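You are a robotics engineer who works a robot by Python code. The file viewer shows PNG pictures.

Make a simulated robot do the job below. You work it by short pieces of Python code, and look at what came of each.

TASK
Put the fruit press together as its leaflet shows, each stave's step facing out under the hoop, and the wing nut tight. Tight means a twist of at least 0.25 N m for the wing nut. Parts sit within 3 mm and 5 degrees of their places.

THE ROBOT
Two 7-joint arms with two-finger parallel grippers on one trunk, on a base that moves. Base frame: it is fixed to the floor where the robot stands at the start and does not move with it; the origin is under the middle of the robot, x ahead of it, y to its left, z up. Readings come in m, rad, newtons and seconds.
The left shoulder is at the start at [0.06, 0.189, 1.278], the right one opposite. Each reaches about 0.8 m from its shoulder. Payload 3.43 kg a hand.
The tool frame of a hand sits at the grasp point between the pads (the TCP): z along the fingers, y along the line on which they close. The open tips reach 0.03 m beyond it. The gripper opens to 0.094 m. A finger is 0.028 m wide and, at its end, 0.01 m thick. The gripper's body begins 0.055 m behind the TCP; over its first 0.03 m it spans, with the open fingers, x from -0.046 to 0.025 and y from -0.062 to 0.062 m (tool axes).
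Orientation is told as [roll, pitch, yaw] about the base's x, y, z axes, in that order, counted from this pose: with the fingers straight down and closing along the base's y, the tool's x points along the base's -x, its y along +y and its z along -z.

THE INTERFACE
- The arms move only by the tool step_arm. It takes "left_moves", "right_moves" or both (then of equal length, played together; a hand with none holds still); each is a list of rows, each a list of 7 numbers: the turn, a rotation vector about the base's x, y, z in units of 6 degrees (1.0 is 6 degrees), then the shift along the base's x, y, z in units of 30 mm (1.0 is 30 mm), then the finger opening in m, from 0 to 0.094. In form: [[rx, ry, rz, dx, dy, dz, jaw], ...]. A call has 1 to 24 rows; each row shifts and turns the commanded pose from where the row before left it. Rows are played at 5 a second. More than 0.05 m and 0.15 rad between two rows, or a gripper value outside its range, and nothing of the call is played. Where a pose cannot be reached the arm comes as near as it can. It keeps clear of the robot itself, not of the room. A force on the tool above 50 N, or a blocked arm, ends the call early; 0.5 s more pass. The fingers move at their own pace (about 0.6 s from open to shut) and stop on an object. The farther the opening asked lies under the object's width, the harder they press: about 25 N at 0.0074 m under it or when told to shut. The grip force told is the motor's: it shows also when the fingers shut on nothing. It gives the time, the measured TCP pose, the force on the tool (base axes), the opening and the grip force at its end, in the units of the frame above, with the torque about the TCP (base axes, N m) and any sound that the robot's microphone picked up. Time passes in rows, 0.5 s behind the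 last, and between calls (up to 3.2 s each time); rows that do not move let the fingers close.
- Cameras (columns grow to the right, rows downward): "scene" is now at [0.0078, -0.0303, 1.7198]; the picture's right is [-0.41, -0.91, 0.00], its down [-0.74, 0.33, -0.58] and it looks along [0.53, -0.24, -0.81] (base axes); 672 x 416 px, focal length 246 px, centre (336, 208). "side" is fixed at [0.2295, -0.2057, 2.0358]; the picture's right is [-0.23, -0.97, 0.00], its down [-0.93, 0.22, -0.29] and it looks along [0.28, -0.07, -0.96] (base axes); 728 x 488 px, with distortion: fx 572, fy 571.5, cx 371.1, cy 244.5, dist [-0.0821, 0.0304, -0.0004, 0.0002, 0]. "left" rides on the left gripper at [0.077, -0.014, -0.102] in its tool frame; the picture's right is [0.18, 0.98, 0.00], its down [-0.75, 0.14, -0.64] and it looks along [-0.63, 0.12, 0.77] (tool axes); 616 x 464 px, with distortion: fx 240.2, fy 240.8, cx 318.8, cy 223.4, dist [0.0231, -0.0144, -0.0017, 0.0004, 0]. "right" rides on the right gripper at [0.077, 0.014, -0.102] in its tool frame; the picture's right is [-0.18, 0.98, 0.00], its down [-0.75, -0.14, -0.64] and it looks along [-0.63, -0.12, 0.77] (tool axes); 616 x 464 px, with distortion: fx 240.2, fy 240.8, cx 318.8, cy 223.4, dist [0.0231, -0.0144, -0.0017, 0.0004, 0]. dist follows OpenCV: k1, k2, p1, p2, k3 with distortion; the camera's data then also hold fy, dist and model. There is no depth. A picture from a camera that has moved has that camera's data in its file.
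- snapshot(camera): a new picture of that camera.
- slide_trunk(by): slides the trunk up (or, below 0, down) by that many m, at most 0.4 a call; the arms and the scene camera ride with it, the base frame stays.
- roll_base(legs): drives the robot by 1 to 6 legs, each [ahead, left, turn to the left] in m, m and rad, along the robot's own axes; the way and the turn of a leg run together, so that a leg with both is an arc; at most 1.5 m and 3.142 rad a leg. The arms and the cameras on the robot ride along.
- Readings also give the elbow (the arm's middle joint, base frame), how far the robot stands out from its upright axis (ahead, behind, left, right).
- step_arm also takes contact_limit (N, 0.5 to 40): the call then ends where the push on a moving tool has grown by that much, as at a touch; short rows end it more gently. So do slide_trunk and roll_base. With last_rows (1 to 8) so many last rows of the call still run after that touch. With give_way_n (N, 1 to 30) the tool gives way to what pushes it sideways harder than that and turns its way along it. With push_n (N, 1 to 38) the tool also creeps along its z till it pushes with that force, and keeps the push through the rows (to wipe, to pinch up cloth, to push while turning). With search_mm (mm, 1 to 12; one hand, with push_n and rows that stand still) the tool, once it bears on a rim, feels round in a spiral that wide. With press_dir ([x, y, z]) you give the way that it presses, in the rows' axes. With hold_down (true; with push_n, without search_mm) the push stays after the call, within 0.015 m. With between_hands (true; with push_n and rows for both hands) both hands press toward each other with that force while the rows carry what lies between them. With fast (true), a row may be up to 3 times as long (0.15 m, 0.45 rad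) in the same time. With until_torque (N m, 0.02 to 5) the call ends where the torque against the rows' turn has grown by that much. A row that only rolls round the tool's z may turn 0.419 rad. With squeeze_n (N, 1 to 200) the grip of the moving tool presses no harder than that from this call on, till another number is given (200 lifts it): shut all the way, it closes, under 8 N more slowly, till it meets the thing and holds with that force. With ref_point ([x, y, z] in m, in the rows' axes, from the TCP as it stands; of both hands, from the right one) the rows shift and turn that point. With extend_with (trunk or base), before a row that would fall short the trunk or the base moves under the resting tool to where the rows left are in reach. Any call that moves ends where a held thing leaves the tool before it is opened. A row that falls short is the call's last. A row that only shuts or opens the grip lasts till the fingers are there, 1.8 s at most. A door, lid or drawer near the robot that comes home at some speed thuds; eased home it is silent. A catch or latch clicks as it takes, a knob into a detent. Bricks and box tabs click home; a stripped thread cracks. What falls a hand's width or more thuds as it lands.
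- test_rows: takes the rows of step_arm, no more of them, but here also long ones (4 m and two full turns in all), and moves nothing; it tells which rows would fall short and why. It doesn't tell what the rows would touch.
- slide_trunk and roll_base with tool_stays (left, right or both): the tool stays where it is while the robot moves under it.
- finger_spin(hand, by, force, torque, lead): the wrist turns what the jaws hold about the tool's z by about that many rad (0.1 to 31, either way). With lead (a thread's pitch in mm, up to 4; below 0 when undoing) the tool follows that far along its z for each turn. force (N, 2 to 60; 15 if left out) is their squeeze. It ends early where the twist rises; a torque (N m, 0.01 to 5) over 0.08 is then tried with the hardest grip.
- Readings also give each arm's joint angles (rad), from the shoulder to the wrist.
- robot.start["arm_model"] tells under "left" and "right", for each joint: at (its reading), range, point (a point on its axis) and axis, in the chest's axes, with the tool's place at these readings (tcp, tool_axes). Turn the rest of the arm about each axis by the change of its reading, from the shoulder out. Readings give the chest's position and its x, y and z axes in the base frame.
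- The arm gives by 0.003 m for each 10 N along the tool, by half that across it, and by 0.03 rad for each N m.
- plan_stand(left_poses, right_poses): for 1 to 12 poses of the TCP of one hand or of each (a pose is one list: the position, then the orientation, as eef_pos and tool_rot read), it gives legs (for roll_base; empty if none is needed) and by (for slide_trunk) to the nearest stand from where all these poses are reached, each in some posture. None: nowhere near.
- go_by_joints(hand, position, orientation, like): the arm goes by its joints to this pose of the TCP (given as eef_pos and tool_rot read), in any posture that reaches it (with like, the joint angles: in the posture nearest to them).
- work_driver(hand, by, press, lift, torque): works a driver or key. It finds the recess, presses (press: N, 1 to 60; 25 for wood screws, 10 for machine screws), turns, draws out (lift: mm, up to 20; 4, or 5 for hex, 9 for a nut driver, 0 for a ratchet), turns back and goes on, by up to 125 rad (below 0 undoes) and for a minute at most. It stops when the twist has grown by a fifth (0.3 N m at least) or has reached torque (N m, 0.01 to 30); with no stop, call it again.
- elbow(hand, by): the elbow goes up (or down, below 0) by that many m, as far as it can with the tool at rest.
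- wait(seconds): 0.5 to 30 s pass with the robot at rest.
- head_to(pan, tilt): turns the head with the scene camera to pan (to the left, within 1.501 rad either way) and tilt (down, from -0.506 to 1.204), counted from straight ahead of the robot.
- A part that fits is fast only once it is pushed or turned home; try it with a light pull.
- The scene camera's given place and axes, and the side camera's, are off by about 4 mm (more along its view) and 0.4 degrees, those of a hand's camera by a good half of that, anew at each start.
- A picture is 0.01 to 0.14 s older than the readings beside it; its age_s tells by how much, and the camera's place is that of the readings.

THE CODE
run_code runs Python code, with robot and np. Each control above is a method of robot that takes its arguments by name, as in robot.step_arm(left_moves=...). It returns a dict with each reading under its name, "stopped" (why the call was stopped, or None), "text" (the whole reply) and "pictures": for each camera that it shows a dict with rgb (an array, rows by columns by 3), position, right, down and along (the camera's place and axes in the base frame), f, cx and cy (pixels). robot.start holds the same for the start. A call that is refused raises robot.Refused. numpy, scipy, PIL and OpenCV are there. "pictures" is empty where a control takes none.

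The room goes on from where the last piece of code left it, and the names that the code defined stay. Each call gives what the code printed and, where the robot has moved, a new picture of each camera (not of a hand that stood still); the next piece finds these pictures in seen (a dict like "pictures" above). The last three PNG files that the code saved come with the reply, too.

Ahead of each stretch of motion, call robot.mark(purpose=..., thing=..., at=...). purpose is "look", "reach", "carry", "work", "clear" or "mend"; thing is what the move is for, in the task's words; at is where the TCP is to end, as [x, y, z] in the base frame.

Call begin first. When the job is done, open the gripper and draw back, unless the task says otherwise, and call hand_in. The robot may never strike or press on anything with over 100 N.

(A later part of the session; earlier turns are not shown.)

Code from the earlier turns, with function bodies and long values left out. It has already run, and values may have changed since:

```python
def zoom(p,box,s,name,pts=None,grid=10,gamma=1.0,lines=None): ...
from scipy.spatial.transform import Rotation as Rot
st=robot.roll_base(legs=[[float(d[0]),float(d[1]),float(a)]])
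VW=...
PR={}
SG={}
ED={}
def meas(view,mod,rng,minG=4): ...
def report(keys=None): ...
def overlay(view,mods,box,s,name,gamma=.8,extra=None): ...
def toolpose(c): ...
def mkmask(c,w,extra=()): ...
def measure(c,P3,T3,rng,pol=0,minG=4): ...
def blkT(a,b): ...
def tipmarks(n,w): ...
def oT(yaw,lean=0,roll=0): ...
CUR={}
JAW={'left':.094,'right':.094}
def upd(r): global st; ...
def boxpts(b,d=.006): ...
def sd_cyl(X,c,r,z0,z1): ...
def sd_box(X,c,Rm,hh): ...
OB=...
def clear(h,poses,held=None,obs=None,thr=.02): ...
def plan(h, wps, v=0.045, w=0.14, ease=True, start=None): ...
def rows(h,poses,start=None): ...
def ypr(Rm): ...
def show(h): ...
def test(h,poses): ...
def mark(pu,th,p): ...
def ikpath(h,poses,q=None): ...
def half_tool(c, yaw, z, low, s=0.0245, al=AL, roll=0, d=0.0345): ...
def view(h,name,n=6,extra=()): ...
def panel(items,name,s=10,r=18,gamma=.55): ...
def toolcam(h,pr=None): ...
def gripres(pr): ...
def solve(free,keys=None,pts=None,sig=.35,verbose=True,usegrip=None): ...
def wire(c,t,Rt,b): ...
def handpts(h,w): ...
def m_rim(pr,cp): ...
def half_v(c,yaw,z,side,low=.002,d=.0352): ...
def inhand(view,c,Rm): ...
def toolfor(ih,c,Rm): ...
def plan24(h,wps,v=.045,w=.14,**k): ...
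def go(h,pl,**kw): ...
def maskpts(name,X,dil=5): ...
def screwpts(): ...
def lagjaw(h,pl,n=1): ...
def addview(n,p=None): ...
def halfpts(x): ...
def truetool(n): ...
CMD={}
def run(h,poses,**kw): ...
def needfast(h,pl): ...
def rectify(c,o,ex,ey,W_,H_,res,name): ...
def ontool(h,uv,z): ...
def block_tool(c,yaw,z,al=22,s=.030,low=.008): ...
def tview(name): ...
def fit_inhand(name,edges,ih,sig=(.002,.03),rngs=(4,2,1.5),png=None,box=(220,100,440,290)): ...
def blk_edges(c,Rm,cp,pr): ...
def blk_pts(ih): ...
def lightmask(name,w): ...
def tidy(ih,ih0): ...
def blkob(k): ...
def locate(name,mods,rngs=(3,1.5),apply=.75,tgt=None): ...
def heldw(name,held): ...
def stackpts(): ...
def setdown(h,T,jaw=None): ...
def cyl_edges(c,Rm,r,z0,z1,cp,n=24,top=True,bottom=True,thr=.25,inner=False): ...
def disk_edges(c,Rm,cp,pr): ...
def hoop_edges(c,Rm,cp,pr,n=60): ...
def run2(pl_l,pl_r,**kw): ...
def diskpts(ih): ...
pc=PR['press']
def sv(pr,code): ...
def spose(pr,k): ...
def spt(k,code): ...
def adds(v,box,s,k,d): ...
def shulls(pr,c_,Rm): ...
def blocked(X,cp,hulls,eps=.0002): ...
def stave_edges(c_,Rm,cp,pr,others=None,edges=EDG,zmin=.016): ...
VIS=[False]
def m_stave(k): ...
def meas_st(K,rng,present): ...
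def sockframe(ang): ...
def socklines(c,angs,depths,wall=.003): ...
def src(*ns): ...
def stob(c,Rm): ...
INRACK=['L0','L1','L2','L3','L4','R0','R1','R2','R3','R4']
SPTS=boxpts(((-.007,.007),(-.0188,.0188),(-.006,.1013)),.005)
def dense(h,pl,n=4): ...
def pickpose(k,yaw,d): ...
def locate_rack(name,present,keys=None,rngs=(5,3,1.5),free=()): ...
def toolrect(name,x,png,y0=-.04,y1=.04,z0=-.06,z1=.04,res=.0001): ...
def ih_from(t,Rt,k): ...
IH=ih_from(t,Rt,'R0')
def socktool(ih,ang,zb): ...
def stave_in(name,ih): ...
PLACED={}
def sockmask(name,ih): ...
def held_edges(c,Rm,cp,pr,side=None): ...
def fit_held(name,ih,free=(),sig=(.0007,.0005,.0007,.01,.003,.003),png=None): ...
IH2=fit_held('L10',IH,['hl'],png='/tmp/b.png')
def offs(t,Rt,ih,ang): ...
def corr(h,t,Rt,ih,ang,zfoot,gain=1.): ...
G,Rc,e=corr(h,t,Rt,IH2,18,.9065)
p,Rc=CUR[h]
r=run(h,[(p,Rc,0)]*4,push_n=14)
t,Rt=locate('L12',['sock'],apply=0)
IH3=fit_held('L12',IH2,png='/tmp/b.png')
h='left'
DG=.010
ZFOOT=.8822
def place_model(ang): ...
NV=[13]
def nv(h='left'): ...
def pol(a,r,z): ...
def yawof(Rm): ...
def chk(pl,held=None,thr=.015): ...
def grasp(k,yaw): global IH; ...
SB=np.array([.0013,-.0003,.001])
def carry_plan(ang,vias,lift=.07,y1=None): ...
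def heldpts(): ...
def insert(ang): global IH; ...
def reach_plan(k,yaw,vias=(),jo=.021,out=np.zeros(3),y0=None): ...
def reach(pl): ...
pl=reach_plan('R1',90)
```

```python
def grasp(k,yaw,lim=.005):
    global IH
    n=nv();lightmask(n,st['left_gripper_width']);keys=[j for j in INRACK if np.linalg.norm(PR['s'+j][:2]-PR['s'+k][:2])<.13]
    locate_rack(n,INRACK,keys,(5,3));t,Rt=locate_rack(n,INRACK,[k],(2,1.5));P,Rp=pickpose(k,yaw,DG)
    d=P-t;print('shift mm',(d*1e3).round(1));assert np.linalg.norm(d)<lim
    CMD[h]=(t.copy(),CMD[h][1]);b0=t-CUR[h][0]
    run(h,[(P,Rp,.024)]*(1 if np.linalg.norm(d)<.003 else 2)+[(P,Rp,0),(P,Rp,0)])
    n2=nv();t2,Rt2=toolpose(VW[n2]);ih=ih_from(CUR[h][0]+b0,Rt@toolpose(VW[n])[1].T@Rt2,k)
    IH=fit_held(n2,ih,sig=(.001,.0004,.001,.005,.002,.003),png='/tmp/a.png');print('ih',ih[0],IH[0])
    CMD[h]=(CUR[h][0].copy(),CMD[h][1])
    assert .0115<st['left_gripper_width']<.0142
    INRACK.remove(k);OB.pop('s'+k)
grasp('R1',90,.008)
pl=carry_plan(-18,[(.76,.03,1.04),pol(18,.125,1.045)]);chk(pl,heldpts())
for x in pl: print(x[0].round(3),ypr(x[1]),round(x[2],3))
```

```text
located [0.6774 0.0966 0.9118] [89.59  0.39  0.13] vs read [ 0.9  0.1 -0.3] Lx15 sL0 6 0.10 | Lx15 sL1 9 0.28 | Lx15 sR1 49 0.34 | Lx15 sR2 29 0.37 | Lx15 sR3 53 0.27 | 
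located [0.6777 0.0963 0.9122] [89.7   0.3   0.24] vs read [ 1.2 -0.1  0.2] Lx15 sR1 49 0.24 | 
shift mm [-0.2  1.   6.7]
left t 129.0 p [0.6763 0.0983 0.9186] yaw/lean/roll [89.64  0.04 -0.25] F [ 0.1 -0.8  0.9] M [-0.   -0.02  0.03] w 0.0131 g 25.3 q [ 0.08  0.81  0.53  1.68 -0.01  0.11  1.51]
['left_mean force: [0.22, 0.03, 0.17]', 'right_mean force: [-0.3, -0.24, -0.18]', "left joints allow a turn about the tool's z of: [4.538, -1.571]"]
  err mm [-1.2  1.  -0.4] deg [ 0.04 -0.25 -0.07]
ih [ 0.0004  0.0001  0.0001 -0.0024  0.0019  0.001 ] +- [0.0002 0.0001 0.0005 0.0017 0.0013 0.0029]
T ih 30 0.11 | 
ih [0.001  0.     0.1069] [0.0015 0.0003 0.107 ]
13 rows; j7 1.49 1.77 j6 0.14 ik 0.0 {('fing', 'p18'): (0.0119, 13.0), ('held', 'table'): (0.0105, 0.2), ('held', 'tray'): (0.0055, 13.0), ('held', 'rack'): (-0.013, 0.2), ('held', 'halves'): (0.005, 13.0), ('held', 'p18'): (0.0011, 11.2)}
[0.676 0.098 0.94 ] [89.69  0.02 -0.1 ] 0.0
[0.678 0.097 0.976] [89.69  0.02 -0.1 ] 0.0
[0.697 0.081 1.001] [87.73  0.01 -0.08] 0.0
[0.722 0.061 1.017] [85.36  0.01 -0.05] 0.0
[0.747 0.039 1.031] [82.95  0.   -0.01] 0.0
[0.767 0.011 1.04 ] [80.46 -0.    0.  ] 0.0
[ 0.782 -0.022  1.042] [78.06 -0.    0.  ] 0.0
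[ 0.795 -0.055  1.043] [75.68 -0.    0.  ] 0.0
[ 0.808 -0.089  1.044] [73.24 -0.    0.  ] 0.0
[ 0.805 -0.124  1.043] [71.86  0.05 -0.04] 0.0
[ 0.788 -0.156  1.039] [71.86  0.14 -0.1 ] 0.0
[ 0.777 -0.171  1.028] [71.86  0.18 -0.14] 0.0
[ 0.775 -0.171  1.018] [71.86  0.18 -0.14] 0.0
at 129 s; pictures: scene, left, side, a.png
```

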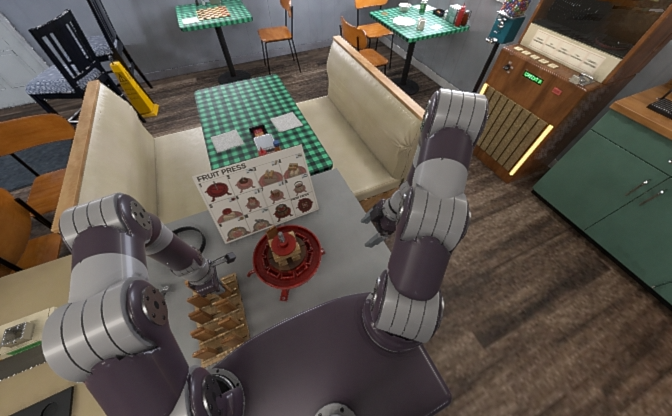

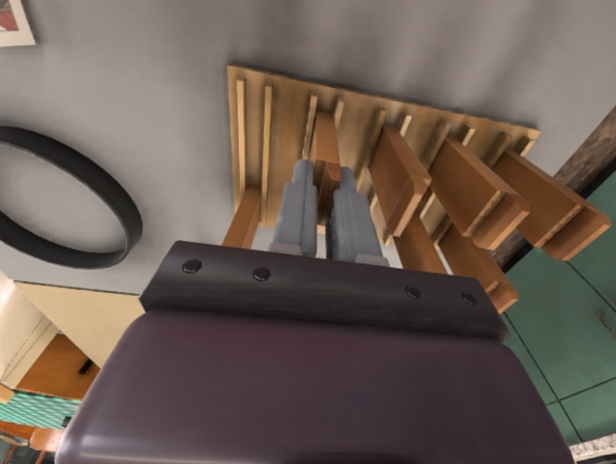

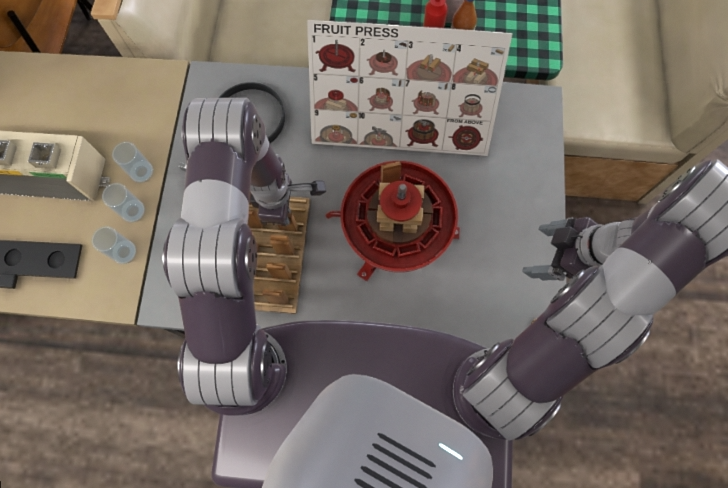

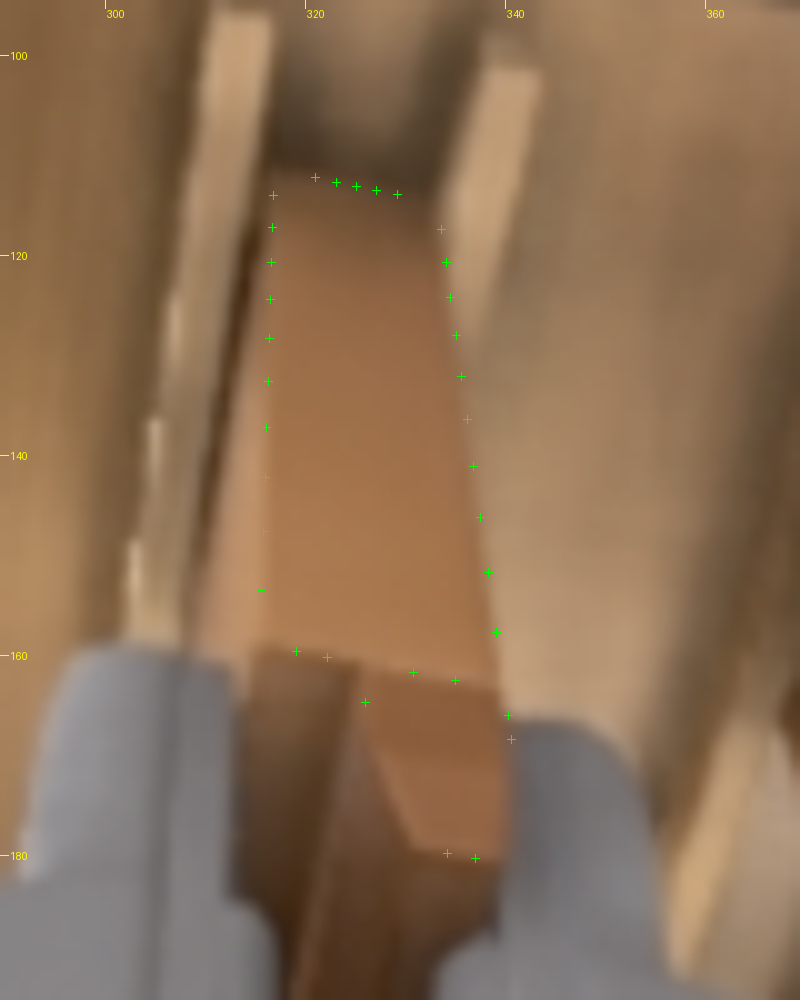

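```python
def carry_plan(ang,vias,lift=.07,y1=None,ro=.004,dz=.018):
    Tp,TR=socktool(IH,ang,.9095);Tp=Tp+SB;p0,R0=CMD[h];y0=yawof(R0);y1=yawof(TR) if y1 is None else y1
    er=sockframe(ang)[1][:,0]
    pts=[p0+[0,0,lift]]+[np.array(v) for v in vias]+[Tp+ro*er+[0,0,dz]];L=np.r_[0,np.cumsum(np.linalg.norm(np.diff(pts,axis=0),axis=1))];f=np.clip(L/L[-2],0,1) if len(vias)>1 else L/L[-1]
    w=[(pts[0],R0,0,.03)]+[(q,oT(y0+(y1-y0)*s),0,.035) for q,s in zip(pts[1:-1],f[1:-1])]+[(pts[-1],TR,0,.012),(Tp,TR,0)]
    return plan24(h,w,v=.036,w=.14,start=CMD[h])
def lagged(pl,start,tau=.12):
    # first-order smoothing, to see how far corners get cut
    out=[];p,R_=start[0].copy(),start[1];a,Ra=start
    for b,Rb,j in list(pl)+[pl[-1]]*2:
        rv=Rot.from_matrix(Rb@Ra.T).as_rotvec()
        for s in np.arange(1,9)/8:
            k=1-np.exp(-.025/tau);p=p+k*(a+s*(b-a)-p);Rg=Rot.from_rotvec(s*rv).as_matrix()@Ra
            R_=Rot.from_rotvec(k*Rot.from_matrix(Rg@R_.T).as_rotvec()).as_matrix()@R_
            if int(s*8)%2==0:out.append((p.copy(),R_,j))
        a,Ra=b,Rb
    return out
def chk(pl,held=None,thr=.015):
    J=JAW[h];JAW[h]=pl[0][2] if held is None else .014;pl2=pl if held is None else [(a,b,.014) for a,b,_ in pl]
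    d=dense(h,pl2);JAW[h]=J;Q=ikpath(h,pl)
    A=clear(h,d,held,thr=thr);B=clear(h,lagged(pl2,CUR[h]),held,thr=thr)
    for k,v in B.items():
        if v[0]<A.get(k,(9,))[0]:A[k]=v
    print(len(pl),'rows; j7',Q[:,6].min().round(2),Q[:,6].max().round(2),'j6',Q[:,5].min().round(2),'ik',Q[:,7].max().round(4),{k:(v[0],round(v[1]/4+.25,1)) for k,v in A.items()})
pl=carry_plan(-18,[(.785,-.01,1.04),pol(16,.135,1.042),pol(-21,.122,1.04)]);chk(pl,heldpts())
for x in pl: print(x[0].round(3),ypr(x[1]),round(x[2],3))
```

```text
15 rows; j7 1.49 1.77 j6 0.14 ik 0.0 {('fing', 'p18'): (0.0119, 15.0), ('held', 'table'): (0.0064, 0.2), ('held', 'tray'): (0.0055, 15.0), ('held', 'rack'): (-0.014, 0.2), ('held', 'halves'): (0.005, 15.0), ('held', 'p18'): (0.0089, 15.0)}
[0.676 0.098 0.939] [89.69  0.02 -0.1 ] 0.0
[0.678 0.097 0.972] [89.69  0.02 -0.1 ] 0.0
[0.693 0.082 0.996] [88.48  0.02 -0.09] 0.0
[0.715 0.06  1.007] [86.78  0.01 -0.06] 0.0
[0.737 0.037 1.017] [85.1   0.01 -0.04] 0.0
[0.76  0.015 1.028] [83.41  0.01 -0.02] 0.0
[ 0.781 -0.009  1.037] [81.7  0.  -0. ] 0.0
[ 0.797 -0.038  1.041] [79.98 -0.    0.  ] 0.0
[ 0.811 -0.069  1.041] [78.29 -0.    0.  ] 0.0
[ 0.822 -0.1    1.042] [76.58 -0.    0.  ] 0.0
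[ 0.823 -0.133  1.041] [74.82 -0.    0.  ] 0.0
[ 0.817 -0.166  1.041] [73.08 -0.    0.  ] 0.0
[ 0.794 -0.181  1.038] [71.86  0.1  -0.08] 0.0
[ 0.777 -0.172  1.027] [71.86  0.18 -0.14] 0.0
[ 0.775 -0.171  1.018] [71.86  0.18 -0.14] 0.0
at 129 s; pictures: none, as the robot has not moved
```

```python
mark('carry','stave',pl[-1][0]);go(h,pl)
insert(-18)
pl=reach_plan('R3',90,[(.72,-.03,1.06)]);chk(pl)
for x in pl: print(x[0].round(3),ypr(x[1]),round(x[2],3))
print(ikpath(h,pl).round(2)[-8:])
print('test:',robot.test_rows(left_moves=rows(h,pl,CMD[h]))['text'])
```

```text
left t 132.4 p [ 0.7772 -0.1692  1.0171] yaw/lean/roll [72.1   0.2  -0.04] F [ 0.4 -0.8 -1.1] M [-0.    0.04 -0.01] w 0.0131 g 24.7 q [-0.5   0.98  0.2   1.19 -0.    0.77  1.76]
["left joints allow a turn about the tool's z of: [4.712, -1.222]"]
  err mm [ 2.   1.7 -0.4] deg [0.05 0.09 0.24]
located [ 0.7757 -0.1688  1.0171] [72.04  0.26  0.03] vs read [-1.5  0.4 -0. ] Lx17 sock 49 0.15 | 
ih [ 0.     -0.      0.0001 -0.0018  0.0028  0.0002] +- [0.0002 0.0001 0.0005 0.0017 0.0015 0.0029]
T ih 30 0.07 | 
foot radial,tang mm [0.7  2.23] z 0.9087 rot [-0.08  0.28  0.17]
left t 134.7 p [ 0.7765 -0.1713  0.9904] yaw/lean/roll [72.16  0.12 -0.18] F [ 0.6 -0.2  0.4] M [-0.04 -0.13 -0.01] w 0.0131 g 25.5 q [-0.5   1.04  0.21  1.16 -0.    0.72  1.77]
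STOPPED stopped in row 8 (left hand): the force on the tool changed by as much as was asked; the commanded pose now lies on the row's line, as far along as the tool got
["left joints allow a turn about the tool's z of: [4.712, -1.222]", "stopped in row 8 (left hand): the force on the tool changed by as much as was asked; the commanded pose now lies on the row's line, as far along as the tool got"]
located [ 0.7746 -0.1703  0.9899] [72.1   0.15 -0.12] vs read [-1.9  1.  -0.5] Lx18 sock 44 0.13 | 
foot radial,tang mm [0.49 0.2 ] z 0.8815 rot [-0.2   0.12  0.22]
foot radial,tang mm [ 1.07 -0.24] z 0.8820 rot [-0.2   0.12  0.22]
foot z by reading 0.8820
16 rows; j7 1.47 1.77 j6 -0.2 ik 0.0 {('fing', 'b3'): (0.0142, 1.0), ('fing', 'disk'): (0.0138, 1.0), ('fing', 'sR3'): (0.0095, 15.2), ('fing', 'sR4'): (0.0138, 16.0), ('fing', 'p18'): (0.0109, 0.2), ('fing', 'p-18'): (0.0006, 0.2)}
[ 0.775 -0.172  0.99 ] [71.96  0.19 -0.1 ] 0.021
[ 0.775 -0.172  1.006] [71.96  0.19 -0.1 ] 0.021
[ 0.775 -0.172  1.03 ] [71.96  0.19 -0.1 ] 0.021
[ 0.771 -0.163  1.049] [72.38  0.18 -0.09] 0.021
[ 0.757 -0.127  1.052] [74.41  0.13 -0.07] 0.021
[ 0.743 -0.091  1.055] [76.38  0.08 -0.04] 0.023
[ 0.728 -0.055  1.057] [78.36  0.03 -0.02] 0.024
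[ 0.706 -0.023  1.055] [80.42 -0.    0.  ] 0.026
[0.679 0.004 1.048] [82.43 -0.    0.  ] 0.027
[0.65  0.028 1.039] [84.41 -0.    0.  ] 0.029
[0.621 0.053 1.03 ] [86.38 -0.    0.  ] 0.03
[0.591 0.077 1.021] [88.37 -0.    0.  ] 0.031
[0.57  0.095 0.996] [90.04 -0.    0.  ] 0.033
[0.566 0.098 0.958] [90.04 -0.    0.  ] 0.034
[0.566 0.098 0.931] [90.04 -0.    0.  ] 0.034
[0.566 0.098 0.919] [90.04 -0.    0.  ] 0.034
[[-0.19  0.47  0.44  1.84  0.    0.39  1.63  0.  ]
 [-0.13  0.41  0.5   1.94  0.    0.29  1.61  0.  ]
 [-0.06  0.36  0.56  2.03  0.01  0.19  1.57  0.  ]
 [ 0.02  0.33  0.62  2.11  0.02  0.09  1.51  0.  ]
 [ 0.1   0.38  0.68  2.12 -0.04 -0.04  1.51  0.  ]
 [ 0.11  0.5   0.74  2.03 -0.01 -0.14  1.47  0.  ]
 [ 0.11  0.59  0.77  1.96 -0.01 -0.19  1.47  0.  ]
 [ 0.11  0.63  0.78  1.93 -0.01 -0.2   1.47  0.  ]]
test: every row is in reach
at 135 s; pictures: scene, left, side, b.png, c.png
```

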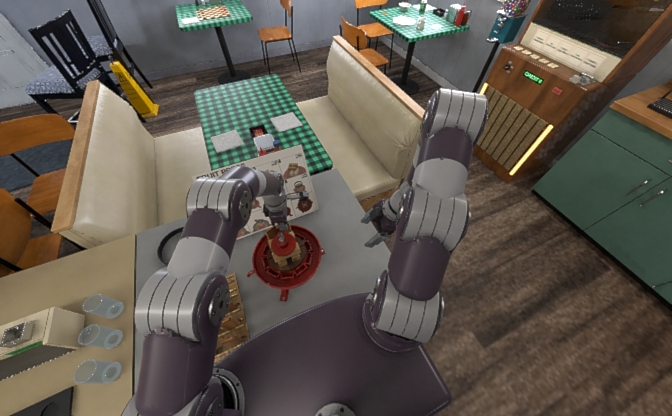

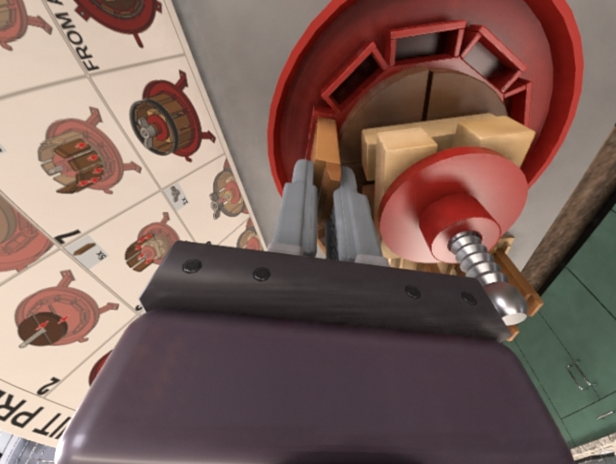

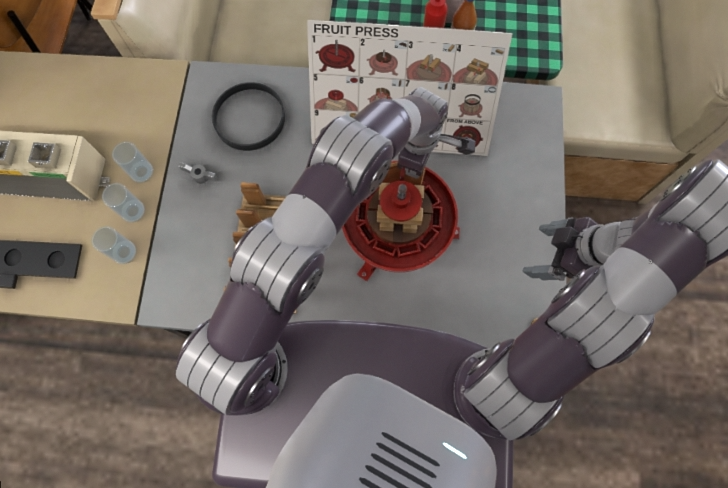

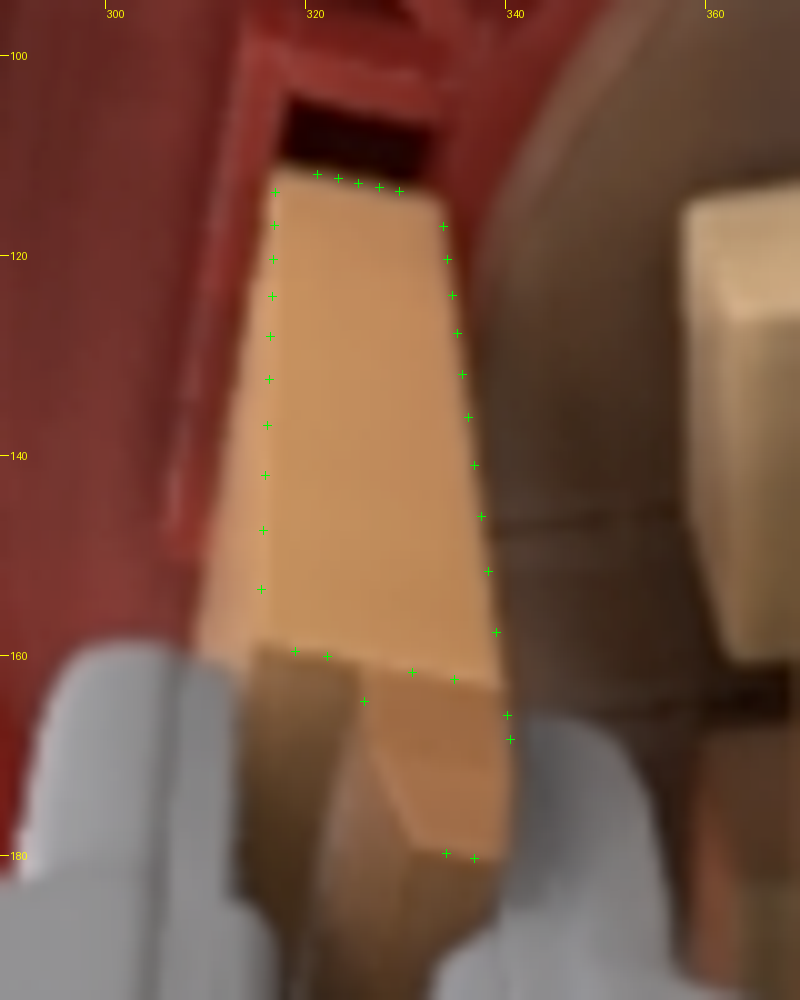

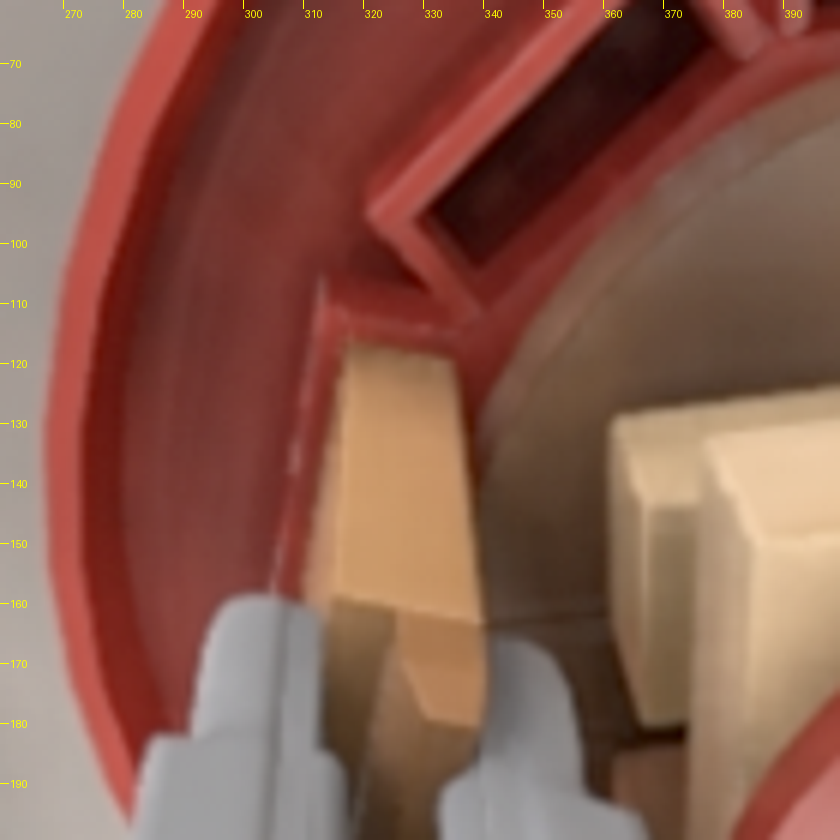

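```python
def reach(pl):
    mark('clear','stave',pl[0][0]);run(h,pl[:1])
    mark('reach','stave',pl[-1][0]);go(h,pl[1:])
reach(pl)
grasp('R3',90)
pl=carry_plan(-54,[(.58,-.02,1.04),pol(205,.13,1.042),pol(255,.125,1.04),pol(-62,.105,1.038)]);chk(pl,heldpts())
for x in pl: print(x[0].round(3),ypr(x[1]),round(x[2],3))
```

```text
left t 135.2 p [ 0.7741 -0.1718  0.9905] yaw/lean/roll [72.12  0.23 -0.27] F [ 0.5  0.1 -0.2] M [ 0.   -0.01  0.01] w 0.0211 g 0.2 q [-0.5   1.04  0.22  1.16 -0.01  0.72  1.77]
['left_mean force: [0.09, -0.22, 0.56]', 'right_mean force: [-0.15, -0.04, -0.05]', "left joints allow a turn about the tool's z of: [4.712, -1.222]"]
  err mm [-0.5  0.3  0.1] deg [-0.01 -0.17  0.16]
left t 138.8 p [0.5672 0.0988 0.9213] yaw/lean/roll [89.87 -0.08 -0.1 ] F [-0.4 -0.2 -0.5] M [-0.02 -0.03 -0.03] w 0.0341 g 0.1 q [ 0.11  0.66  0.74  1.96 -0.01 -0.22  1.47]
["left joints allow a turn about the tool's z of: [4.363, -1.396]"]
  err mm [0.7 1.  2.4] deg [-0.08 -0.1  -0.18]
located [0.5669 0.097  0.925 ] [89.32 -0.   -0.18] vs read [-0.3 -1.8  3.7] Lx19 sL2 7 0.08 | Lx19 sL3 15 0.99 | Lx19 sR2 51 0.32 | Lx19 sR3 34 1.13 | Lx19 sR4 23 0.73 | 
located [0.5663 0.0985 0.9218] [89.68 -0.11 -0.19] vs read [-0.9 -0.4  0.5] Lx19 sR3 28 0.43 | 
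shift mm [ 0.2 -0.6 -2.8]
left t 139.6 p [0.5667 0.0973 0.9196] yaw/lean/roll [89.78 -0.04 -0.07] F [-0.1 -1.2  4.4] M [-0.13  0.01  0.  ] w 0.013 g 25.2 q [ 0.1   0.66  0.74  1.96 -0.   -0.22  1.47]
['left_mean force: [-0.34, 0.51, 5.61]', 'right_mean force: [0.01, -0.15, 0.26]', "left joints allow a turn about the tool's z of: [4.363, -1.396]"]
  err mm [ 0.2 -0.5  0.6] deg [-0.04 -0.07 -0.26]
ih [ 0.0011  0.     -0.0011 -0.0158  0.0009  0.    ] +- [0.0003 0.0001 0.0006 0.0021 0.0014 0.0029]
T ih 29 0.23 | 
ih [-0.001   0.      0.1082] [0.0002 0.0013 0.1071]
18 rows; j7 1.22 1.82 j6 -0.18 ik 0.0 {('fing', 'p-18'): (0.0119, 18.0), ('held', 'table'): (0.0073, 0.2), ('held', 'tray'): (0.005, 18.0), ('held', 'rack'): (-0.0139, 0.2), ('held', 'halves'): (0.0048, 18.0), ('held', 'b3'): (0.0148, 18.0), ('held', 'p-18'): (0.0081, 18.0)}
[0.567 0.097 0.941] [89.94 -0.01 -0.03] 0.0
[0.567 0.095 0.977] [89.94 -0.01 -0.03] 0.0
[0.57  0.07  1.001] [86.77 -0.01 -0.02] 0.0
[0.573 0.038 1.015] [82.93 -0.01 -0.01] 0.0
[0.577 0.005 1.029] [79.09 -0.   -0.01] 0.0
[ 0.58  -0.03   1.038] [75.19 -0.    0.  ] 0.0
[ 0.58  -0.065  1.04 ] [71.32 -0.    0.  ] 0.0
[ 0.58  -0.101  1.041] [67.48 -0.    0.  ] 0.0
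[ 0.581 -0.137  1.041] [63.64 -0.    0.  ] 0.0
[ 0.581 -0.173  1.042] [59.79 -0.    0.  ] 0.0
[ 0.592 -0.206  1.042] [55.61 -0.    0.  ] 0.0
[ 0.618 -0.231  1.041] [51.62 -0.    0.  ] 0.0
[ 0.647 -0.252  1.04 ] [47.75 -0.    0.  ] 0.0
[ 0.681 -0.26   1.04 ] [43.47 -0.    0.  ] 0.0
[ 0.715 -0.251  1.039] [39.52 -0.    0.  ] 0.0
[ 0.746 -0.234  1.037] [35.81 -0.   -0.22] 0.0
[ 0.747 -0.213  1.028] [35.81 -0.02 -0.9 ] 0.0
[ 0.746 -0.211  1.017] [35.81 -0.02 -0.9 ] 0.0
at 140 s; pictures: scene, left, side, a.png
```

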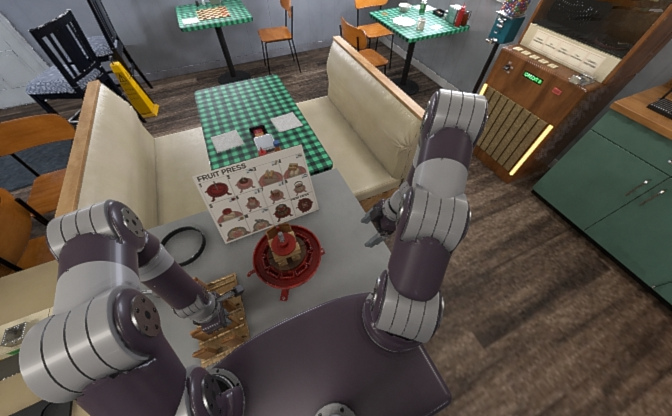

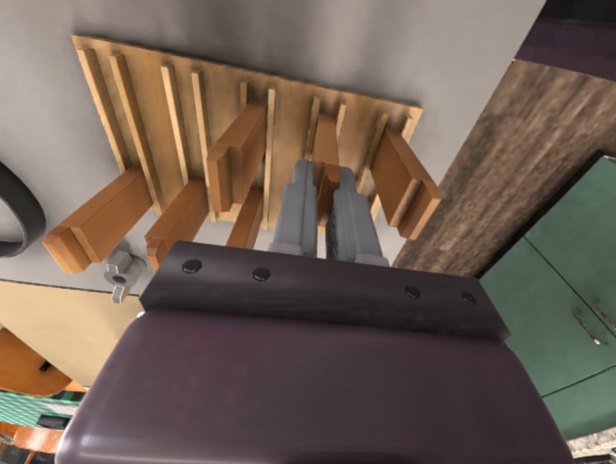

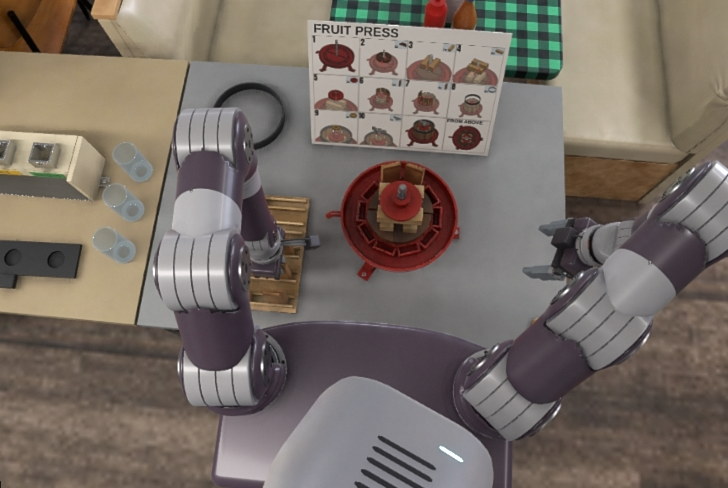

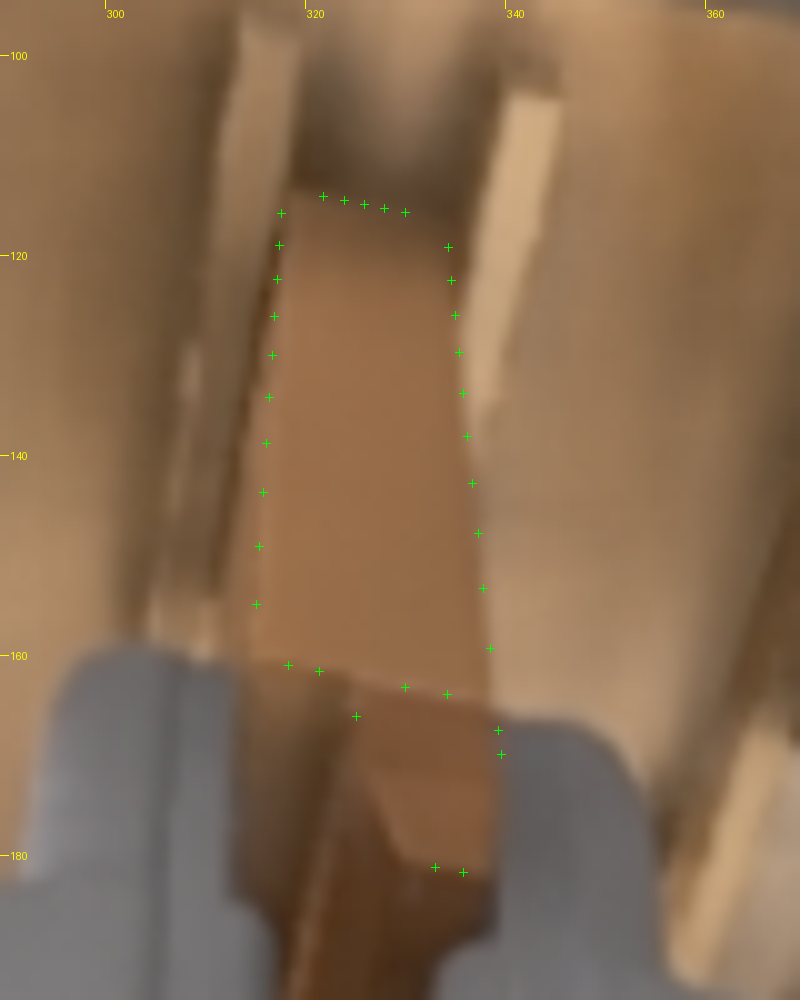

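```python
def square(ih):
    p=ih[0]+ih[1]@[0,0,.08];p[1]=0;ex=np.array([0,np.sign(ih[1][1,0]),0.]);ez=ih[1][:,2].copy();ez[1]=0;ez/=np.linalg.norm(ez)
    return p-.08*ez,np.c_[ex,np.cross(ez,ex),ez]
IH=square(IH)
CMD[h]=(CMD[h][0]-[0,0,.0015],CMD[h][1])
pl=carry_plan(-54,[(.58,-.02,1.04),pol(205,.13,1.042),pol(255,.125,1.04),pol(-62,.105,1.038)]);chk(pl,heldpts())
mark('carry','stave',pl[-1][0]);go(h,pl)
insert(-54)
er=sockframe(-54)[1][:,0]
pl=reach_plan('R4',90,[pol(-110,.10,1.06),(.57,-.10,1.05)],jo=.0185,out=.0007*er);chk(pl)
for x in pl: print(x[0].round(3),ypr(x[1]),round(x[2],3))
print(ikpath(h,pl).round(2)[-8:])
print('test:',robot.test_rows(left_moves=rows(h,pl,CMD[h]))['text'])
```

```text
18 rows; j7 1.23 1.82 j6 -0.19 ik 0.0 {('fing', 'p-18'): (0.012, 18.0), ('held', 'table'): (0.0073, 0.2), ('held', 'tray'): (0.005, 18.0), ('held', 'rack'): (-0.0135, 0.2), ('held', 'halves'): (0.0048, 18.0), ('held', 'b3'): (0.0148, 18.0), ('held', 'p-18'): (0.0081, 18.0)}
left t 143.7 p [ 0.7461 -0.2125  1.016 ] yaw/lean/roll [35.79 -0.32  0.26] F [-0.4 -0.  -1.1] M [-0.04  0.01 -0.05] w 0.013 g 25.0 q [-0.6   1.04  0.09  1.27  0.01  0.74  1.22]
["left joints allow a turn about the tool's z of: [4.189, -1.745]"]
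  err mm [-0.1 -1.3 -1.1] deg [ 0.04  0.4  -0.02]
located [ 0.7451 -0.2112  1.015 ] [35.68 -0.31  0.27] vs read [-1.1  1.3 -1. ] Lx21 sock 48 0.29 | 
ih [ 0.      0.0002 -0.0001 -0.0209  0.0019  0.0002] +- [0.0002 0.0001 0.0005 0.0016 0.0014 0.0029]
T ih 31 0.07 | 
foot radial,tang mm [-1.99 -0.8 ] z 0.9067 rot [-0.4   1.47 -0.14]
left t 145.8 p [ 0.7474 -0.2127  0.9918] yaw/lean/roll [35.89 -0.47 -0.03] F [-1.8 -0.9 -0.1] M [-0.09  0.13  0.02] w 0.013 g 24.9 q [-0.59  1.1   0.1   1.24  0.01  0.71  1.22]
STOPPED stopped in row 8 (left hand): the force on the tool changed by as much as was asked; the commanded pose now lies on the row's line, as far along as the tool got
["left joints allow a turn about the tool's z of: [4.189, -1.745]", "stopped in row 8 (left hand): the force on the tool changed by as much as was asked; the commanded pose now lies on the row's line, as far along as the tool got"]
located [ 0.7469 -0.2115  0.9904] [35.75 -0.46  0.01] vs read [-0.6  1.3 -1.4] Lx22 sock 46 0.27 | 
foot radial,tang mm [-0.21  0.22] z 0.8821 rot [-0.55  1.21 -0.07]
foot radial,tang mm [-0.54 -0.18] z 0.8825 rot [-0.55  1.21 -0.07]
foot z by reading 0.8825
18 rows; j7 1.22 1.77 j6 -0.41 ik 0.0 {('fing', 'b3'): (0.0046, 0.2), ('fing', 'sR4'): (0.0096, 17.2), ('fing', 'p-18'): (0.0105, 1.0), ('fing', 'p-54'): (-0.0019, 1.8)}
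[ 0.748 -0.213  0.992] [35.8  -0.14  0.11] 0.018
[ 0.748 -0.213  1.008] [35.8  -0.14  0.11] 0.018
[ 0.748 -0.213  1.032] [35.8  -0.14  0.11] 0.018
[ 0.739 -0.217  1.051] [36.89 -0.12  0.1 ] 0.018
[ 0.7   -0.229  1.056] [41.71 -0.06  0.05] 0.019
[ 0.661 -0.224  1.058] [47.26 -0.    0.  ] 0.02
[ 0.633 -0.195  1.057] [52.54 -0.    0.  ] 0.022
[ 0.611 -0.161  1.054] [57.24 -0.    0.  ] 0.023
[ 0.589 -0.127  1.052] [61.94 -0.    0.  ] 0.025
[ 0.57  -0.091  1.048] [66.71 -0.    0.  ] 0.026
[ 0.557 -0.054  1.042] [71.58 -0.    0.  ] 0.027
[ 0.545 -0.015  1.035] [76.41 -0.    0.  ] 0.029
[0.534 0.023 1.028] [81.24 -0.    0.  ] 0.03
[0.523 0.062 1.021] [86.07 -0.    0.  ] 0.031
[0.514 0.093 0.999] [90.71 -0.    0.  ] 0.033
[0.512 0.099 0.96 ] [90.71 -0.    0.  ] 0.034
[0.512 0.099 0.931] [90.71 -0.    0.  ] 0.034
[0.512 0.099 0.919] [90.71 -0.    0.  ] 0.034
[[-0.51  0.37  0.45  2.23  0.01  0.09  1.75  0.  ]
 [-0.39  0.3   0.58  2.25  0.06  0.02  1.67  0.  ]
 [-0.24  0.28  0.62  2.3  -0.02 -0.07  1.68  0.  ]
 [-0.05  0.28  0.67  2.33 -0.01 -0.14  1.57  0.  ]
 [ 0.12  0.35  0.73  2.3  -0.01 -0.23  1.48  0.  ]
 [ 0.15  0.49  0.81  2.18 -0.   -0.34  1.44  0.  ]
 [ 0.15  0.59  0.85  2.09 -0.   -0.39  1.44  0.  ]
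 [ 0.15  0.64  0.86  2.05 -0.   -0.41  1.44  0.  ]]
test: every row is in reach
at 146 s; pictures: scene, left, side, b.png, c.png
```

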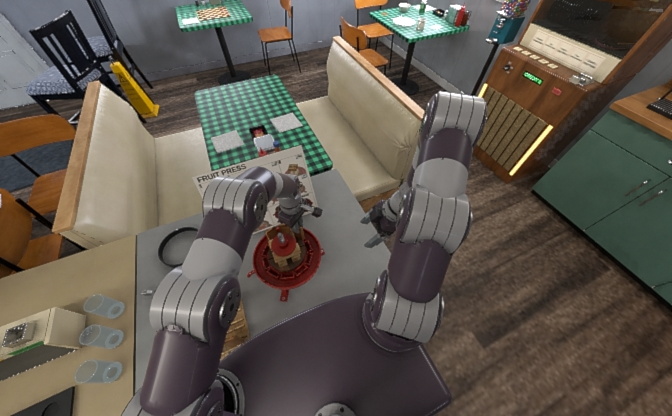

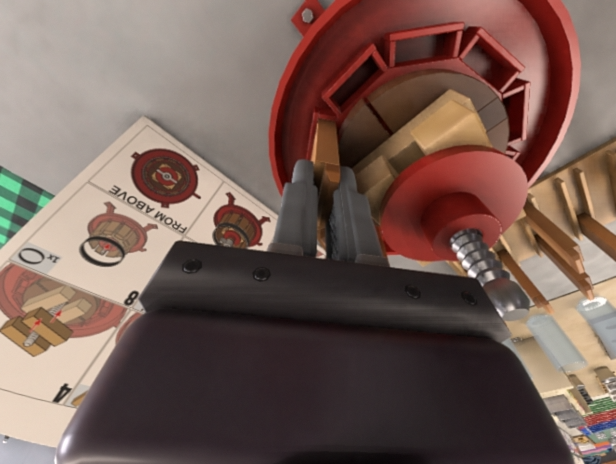

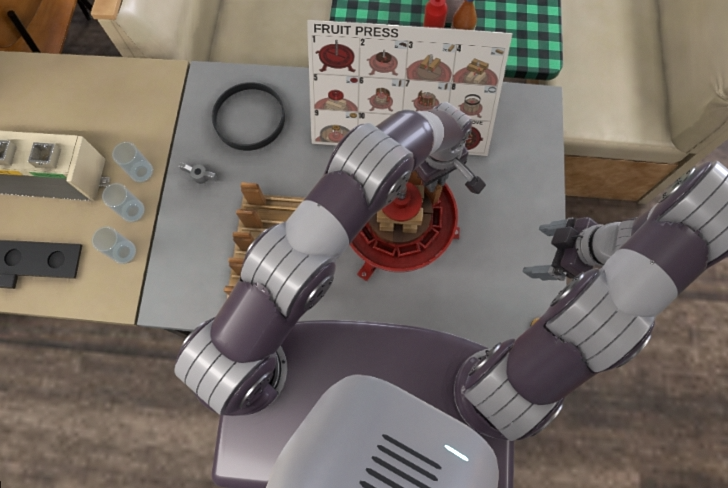

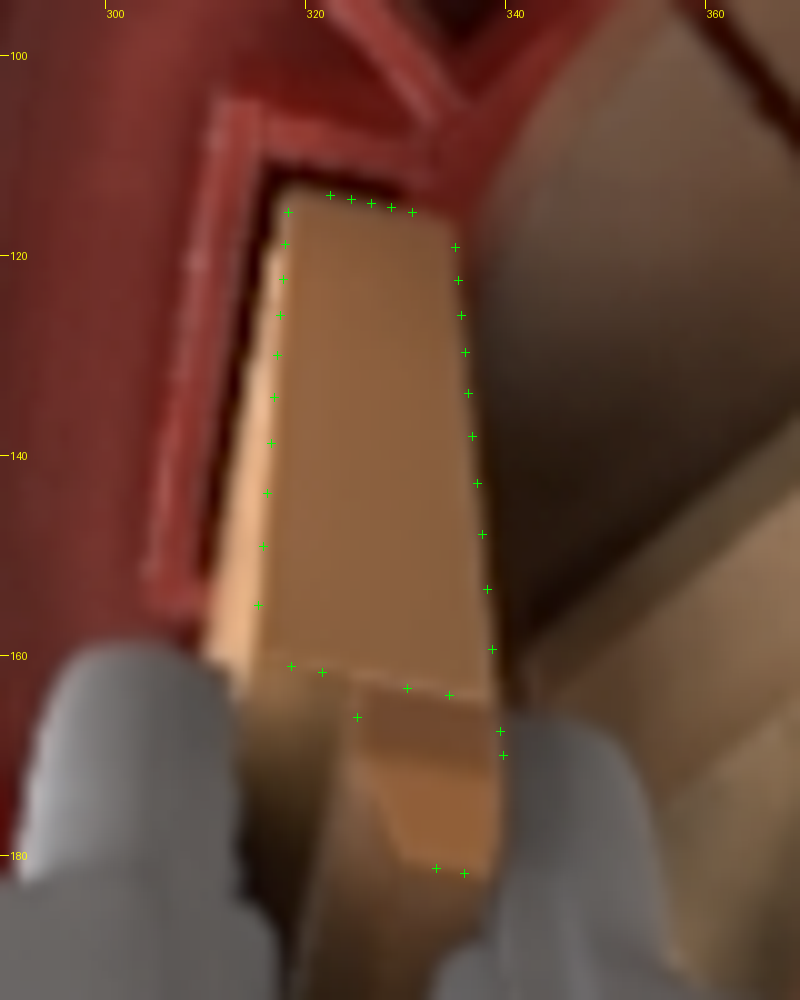

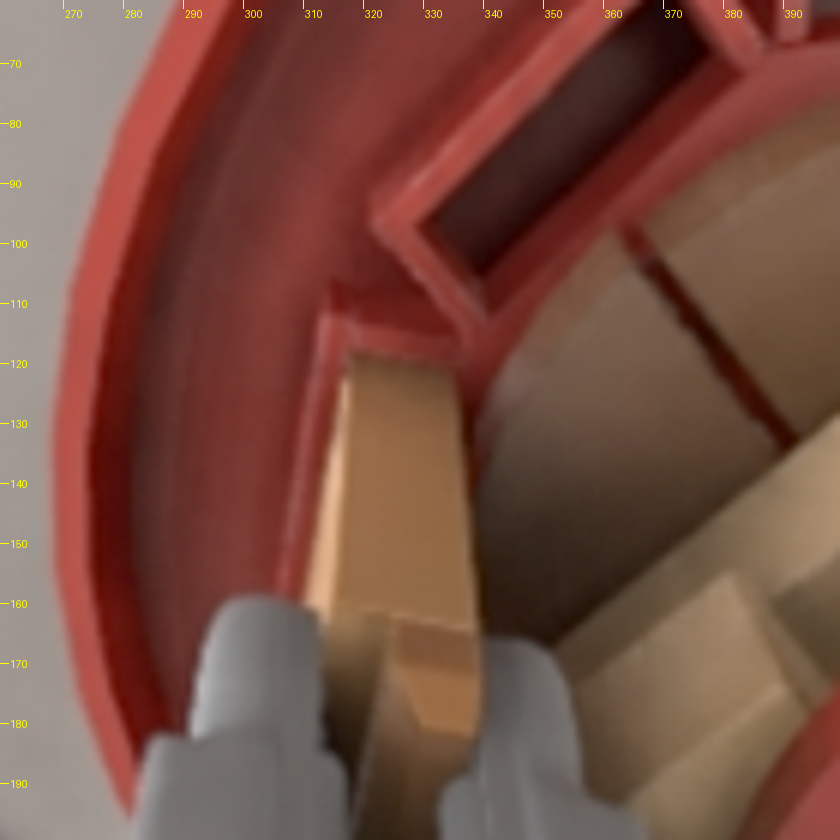

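```python
def grasp(k,yaw,lim=.005):
    global IH
    n=nv();lightmask(n,st['left_gripper_width']);SG['v_'+n]=(np.zeros(6),np.r_[np.ones(3)*.002,np.ones(3)*.002])
    t,Rt=locate_rack(n,INRACK,[k],(4,3,2,1.5));P,Rp=pickpose(k,yaw,DG)
    VIS[0]=INRACK;overlay(n,['s'+k],(280,90,380,250),6,'/tmp/c.png');VIS[0]=False
    d=P-t;print('shift mm',(d*1e3).round(1));assert np.linalg.norm(d)<lim
    CMD[h]=(t.copy(),CMD[h][1]);b0=t-CUR[h][0]
    run(h,[(P,Rp,.026)]*(1 if np.linalg.norm(d)<.0012 else 2)+[(P,Rp,0),(P,Rp,0)])
    n2=nv();t2,Rt2=toolpose(VW[n2]);ih=ih_from(CUR[h][0]+b0,Rt@toolpose(VW[n])[1].T@Rt2,k)
    IH=fit_held(n2,ih,sig=(.001,.0004,.001,.012,.002,.003),png='/tmp/a.png');print('ih',ih[0],IH[0])
    CMD[h]=(.5*CUR[h][0]+.5*(P-b0),CMD[h][1])
    assert .0115<st['left_gripper_width']<.0142
    INRACK.remove(k);OB.pop('s'+k)
def locate_rack(name,present,keys=None,rngs=(5,3,1.5),free=()):
    K=[(name,'s'+k) for k in (keys or present)]
    SG['v_'+name]=(np.zeros(6),np.r_[np.ones(3)*.002,np.ones(3)*.003])
    for rng in rngs:
        meas_st(K,rng,present);solve(['v_'+name]+list(free),K,[],verbose=bool(free) and rng==rngs[-1])
    t,Rt=truetool(name);print('located',t,ypr(Rt),'vs read',((t-CUR[VW[name]['kind']][0])*1e3).round(1),end=' ');report(K)
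    for k in K:del ED[k]
    return t,Rt
def insert(ang):
    global IH
    n=nv();sockmask(n,IH);t,Rt=locate(n,['sock'],apply=0);IH=fit_held(n,IH,png='/tmp/b.png')
    e,r=offs(t,Rt,IH,ang);assert np.linalg.norm(e[:2])<.004 and len(ED[n,'sock'][0])>12
    c,Rm=sockframe(ang);foot=c+Rm@e;D=Rot.from_rotvec(-Rm@np.radians(r)*.8).as_matrix()
    G=CMD[h][0]+(np.r_[c[:2],.9055]+D@(t-foot)-t);Rc=D@CMD[h][1]
    SB[:]=.5*SB+.5*(CUR[h][0]-t);b0=CUR[h][0]-t
    mark('work','stave',G-[0,0,.0233])
    run(h,[(G,Rc,0)]+[(G-[0,0,z],Rc,0) for z in np.arange(.0045,.0321,.0045)],contact_limit=8)
    CMD[h]=(np.r_[G[:2],CUR[h][0][2]],Rc)
    n=nv();sockmask(n,IH);t,Rt=locate(n,['sock'],apply=0);e,r=offs(t,Rt,IH,ang);print('foot z by reading %.4f'%offs(CUR[h][0]-b0,Rt,IH,ang)[0][2])
    zoom(VW[n],(260,60,400,200),6,'/tmp/c.png',gamma=.7)
    assert abs(e[2]-ZFOOT)<.0015
    place_model(ang)
pl=reach_plan('R4',90,[pol(-110,.10,1.06),(.57,-.10,1.05)],jo=.0185)
reach(pl)
grasp('R4',90)
pl=carry_plan(-90,[(.555,-.03,1.04),pol(210,.13,1.042),pol(258,.11,1.04)]);chk(pl,heldpts())
for x in pl: print(x[0].round(3),ypr(x[1]),round(x[2],3))
```

```text
left t 146.5 p [ 0.7474 -0.2138  0.9911] yaw/lean/roll [35.78 -0.03  0.22] F [ 0.1 -0.1 -0.1] M [-0.03 -0.01 -0.04] w 0.018 g 0.0 q [-0.6   1.1   0.1   1.23 -0.    0.71  1.23]
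['left_mean force: [-0.68, 0.11, 0.16]', 'right_mean force: [0.14, 0.14, -0.14]', "left joints allow a turn about the tool's z of: [4.189, -1.745]"]
  err mm [-0.7 -0.9 -0.7] deg [ 0.16 -0.03 -0.02]
left t 150.9 p [0.5142 0.0994 0.9201] yaw/lean/roll [90.63  0.09 -0.09] F [0.2 0.5 0.8] M [-0.02  0.   -0.01] w 0.0343 g 0.1 q [ 0.14  0.67  0.82  2.07  0.   -0.42  1.44]
["left joints allow a turn about the tool's z of: [4.363, -1.396]"]
  err mm [2.  0.8 1.1] deg [ 0.09 -0.09 -0.08]
located [0.5127 0.0993 0.92  ] [90.58  0.1  -0.01] vs read [-1.6 -0.  -0.1] Lx23 sR4 29 0.72 | 
shift mm [-0.4 -0.8 -1. ]
left t 152.1 p [0.5135 0.0984 0.9189] yaw/lean/roll [90.48  0.23  0.2 ] F [-1.5  0.  -0.8] M [-0.07  0.11 -0.03] w 0.0133 g 25.0 q [ 0.13  0.68  0.82  2.06  0.01 -0.41  1.44]
['left_mean force: [-0.82, 0.1, 0.21]', 'right_mean force: [0.01, -0.41, -0.33]', "left joints allow a turn about the tool's z of: [4.363, -1.396]"]
  err mm [ 1.2 -0.2 -0. ] deg [ 0.23  0.2  -0.23]
ih [ 0.      0.0002 -0.0003 -0.0331 -0.0008  0.0002] +- [0.0002 0.0001 0.0006 0.0017 0.0014 0.0029]
T ih 29 0.19 | 
ih [0.0002 0.     0.107 ] [0.0002 0.0028 0.1066]
17 rows; j7 0.64 1.51 j6 -0.38 ik 0.0 {('fing', 'p-54'): (0.0118, 17.0), ('held', 'table'): (0.007, 0.2), ('held', 'tray'): (0.0052, 17.0), ('held', 'rack'): (-0.0138, 0.2), ('held', 'halves'): (0.0045, 17.0), ('held', 'p-54'): (0.0077, 17.0)}
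[0.514 0.098 0.94 ] [90.62  0.09  0.08] 0.0
[0.514 0.096 0.974] [90.62  0.09  0.08] 0.0
[0.521 0.076 0.998] [85.4   0.07  0.07] 0.0
[0.531 0.046 1.01 ] [78.03  0.05  0.05] 0.0
[0.541 0.015 1.022] [70.7   0.03  0.03] 0.0
[ 0.55  -0.016  1.034] [63.33  0.01  0.01] 0.0
[ 0.558 -0.049  1.04 ] [55.88 -0.    0.  ] 0.0
[ 0.564 -0.084  1.041] [48.53 -0.    0.  ] 0.0
[ 0.57  -0.118  1.041] [41.19 -0.    0.  ] 0.0
[ 0.576 -0.152  1.041] [33.86 -0.    0.  ] 0.0
[ 0.582 -0.186  1.042] [26.48 -0.    0.  ] 0.0
[ 0.598 -0.214  1.042] [18.77 -0.    0.  ] 0.0
[ 0.627 -0.232  1.041] [11.22 -0.    0.  ] 0.0
[ 0.658 -0.245  1.04 ] [ 3.74 -0.    0.  ] 0.0
[ 0.687 -0.243  1.038] [-0.19  0.09 -0.87] 0.0
[ 0.699 -0.228  1.027] [-0.19  0.19 -1.9 ] 0.0
[ 0.7   -0.226  1.017] [-0.19  0.19 -1.9 ] 0.0
at 152 s; pictures: scene, left, side, c.png, a.png
```

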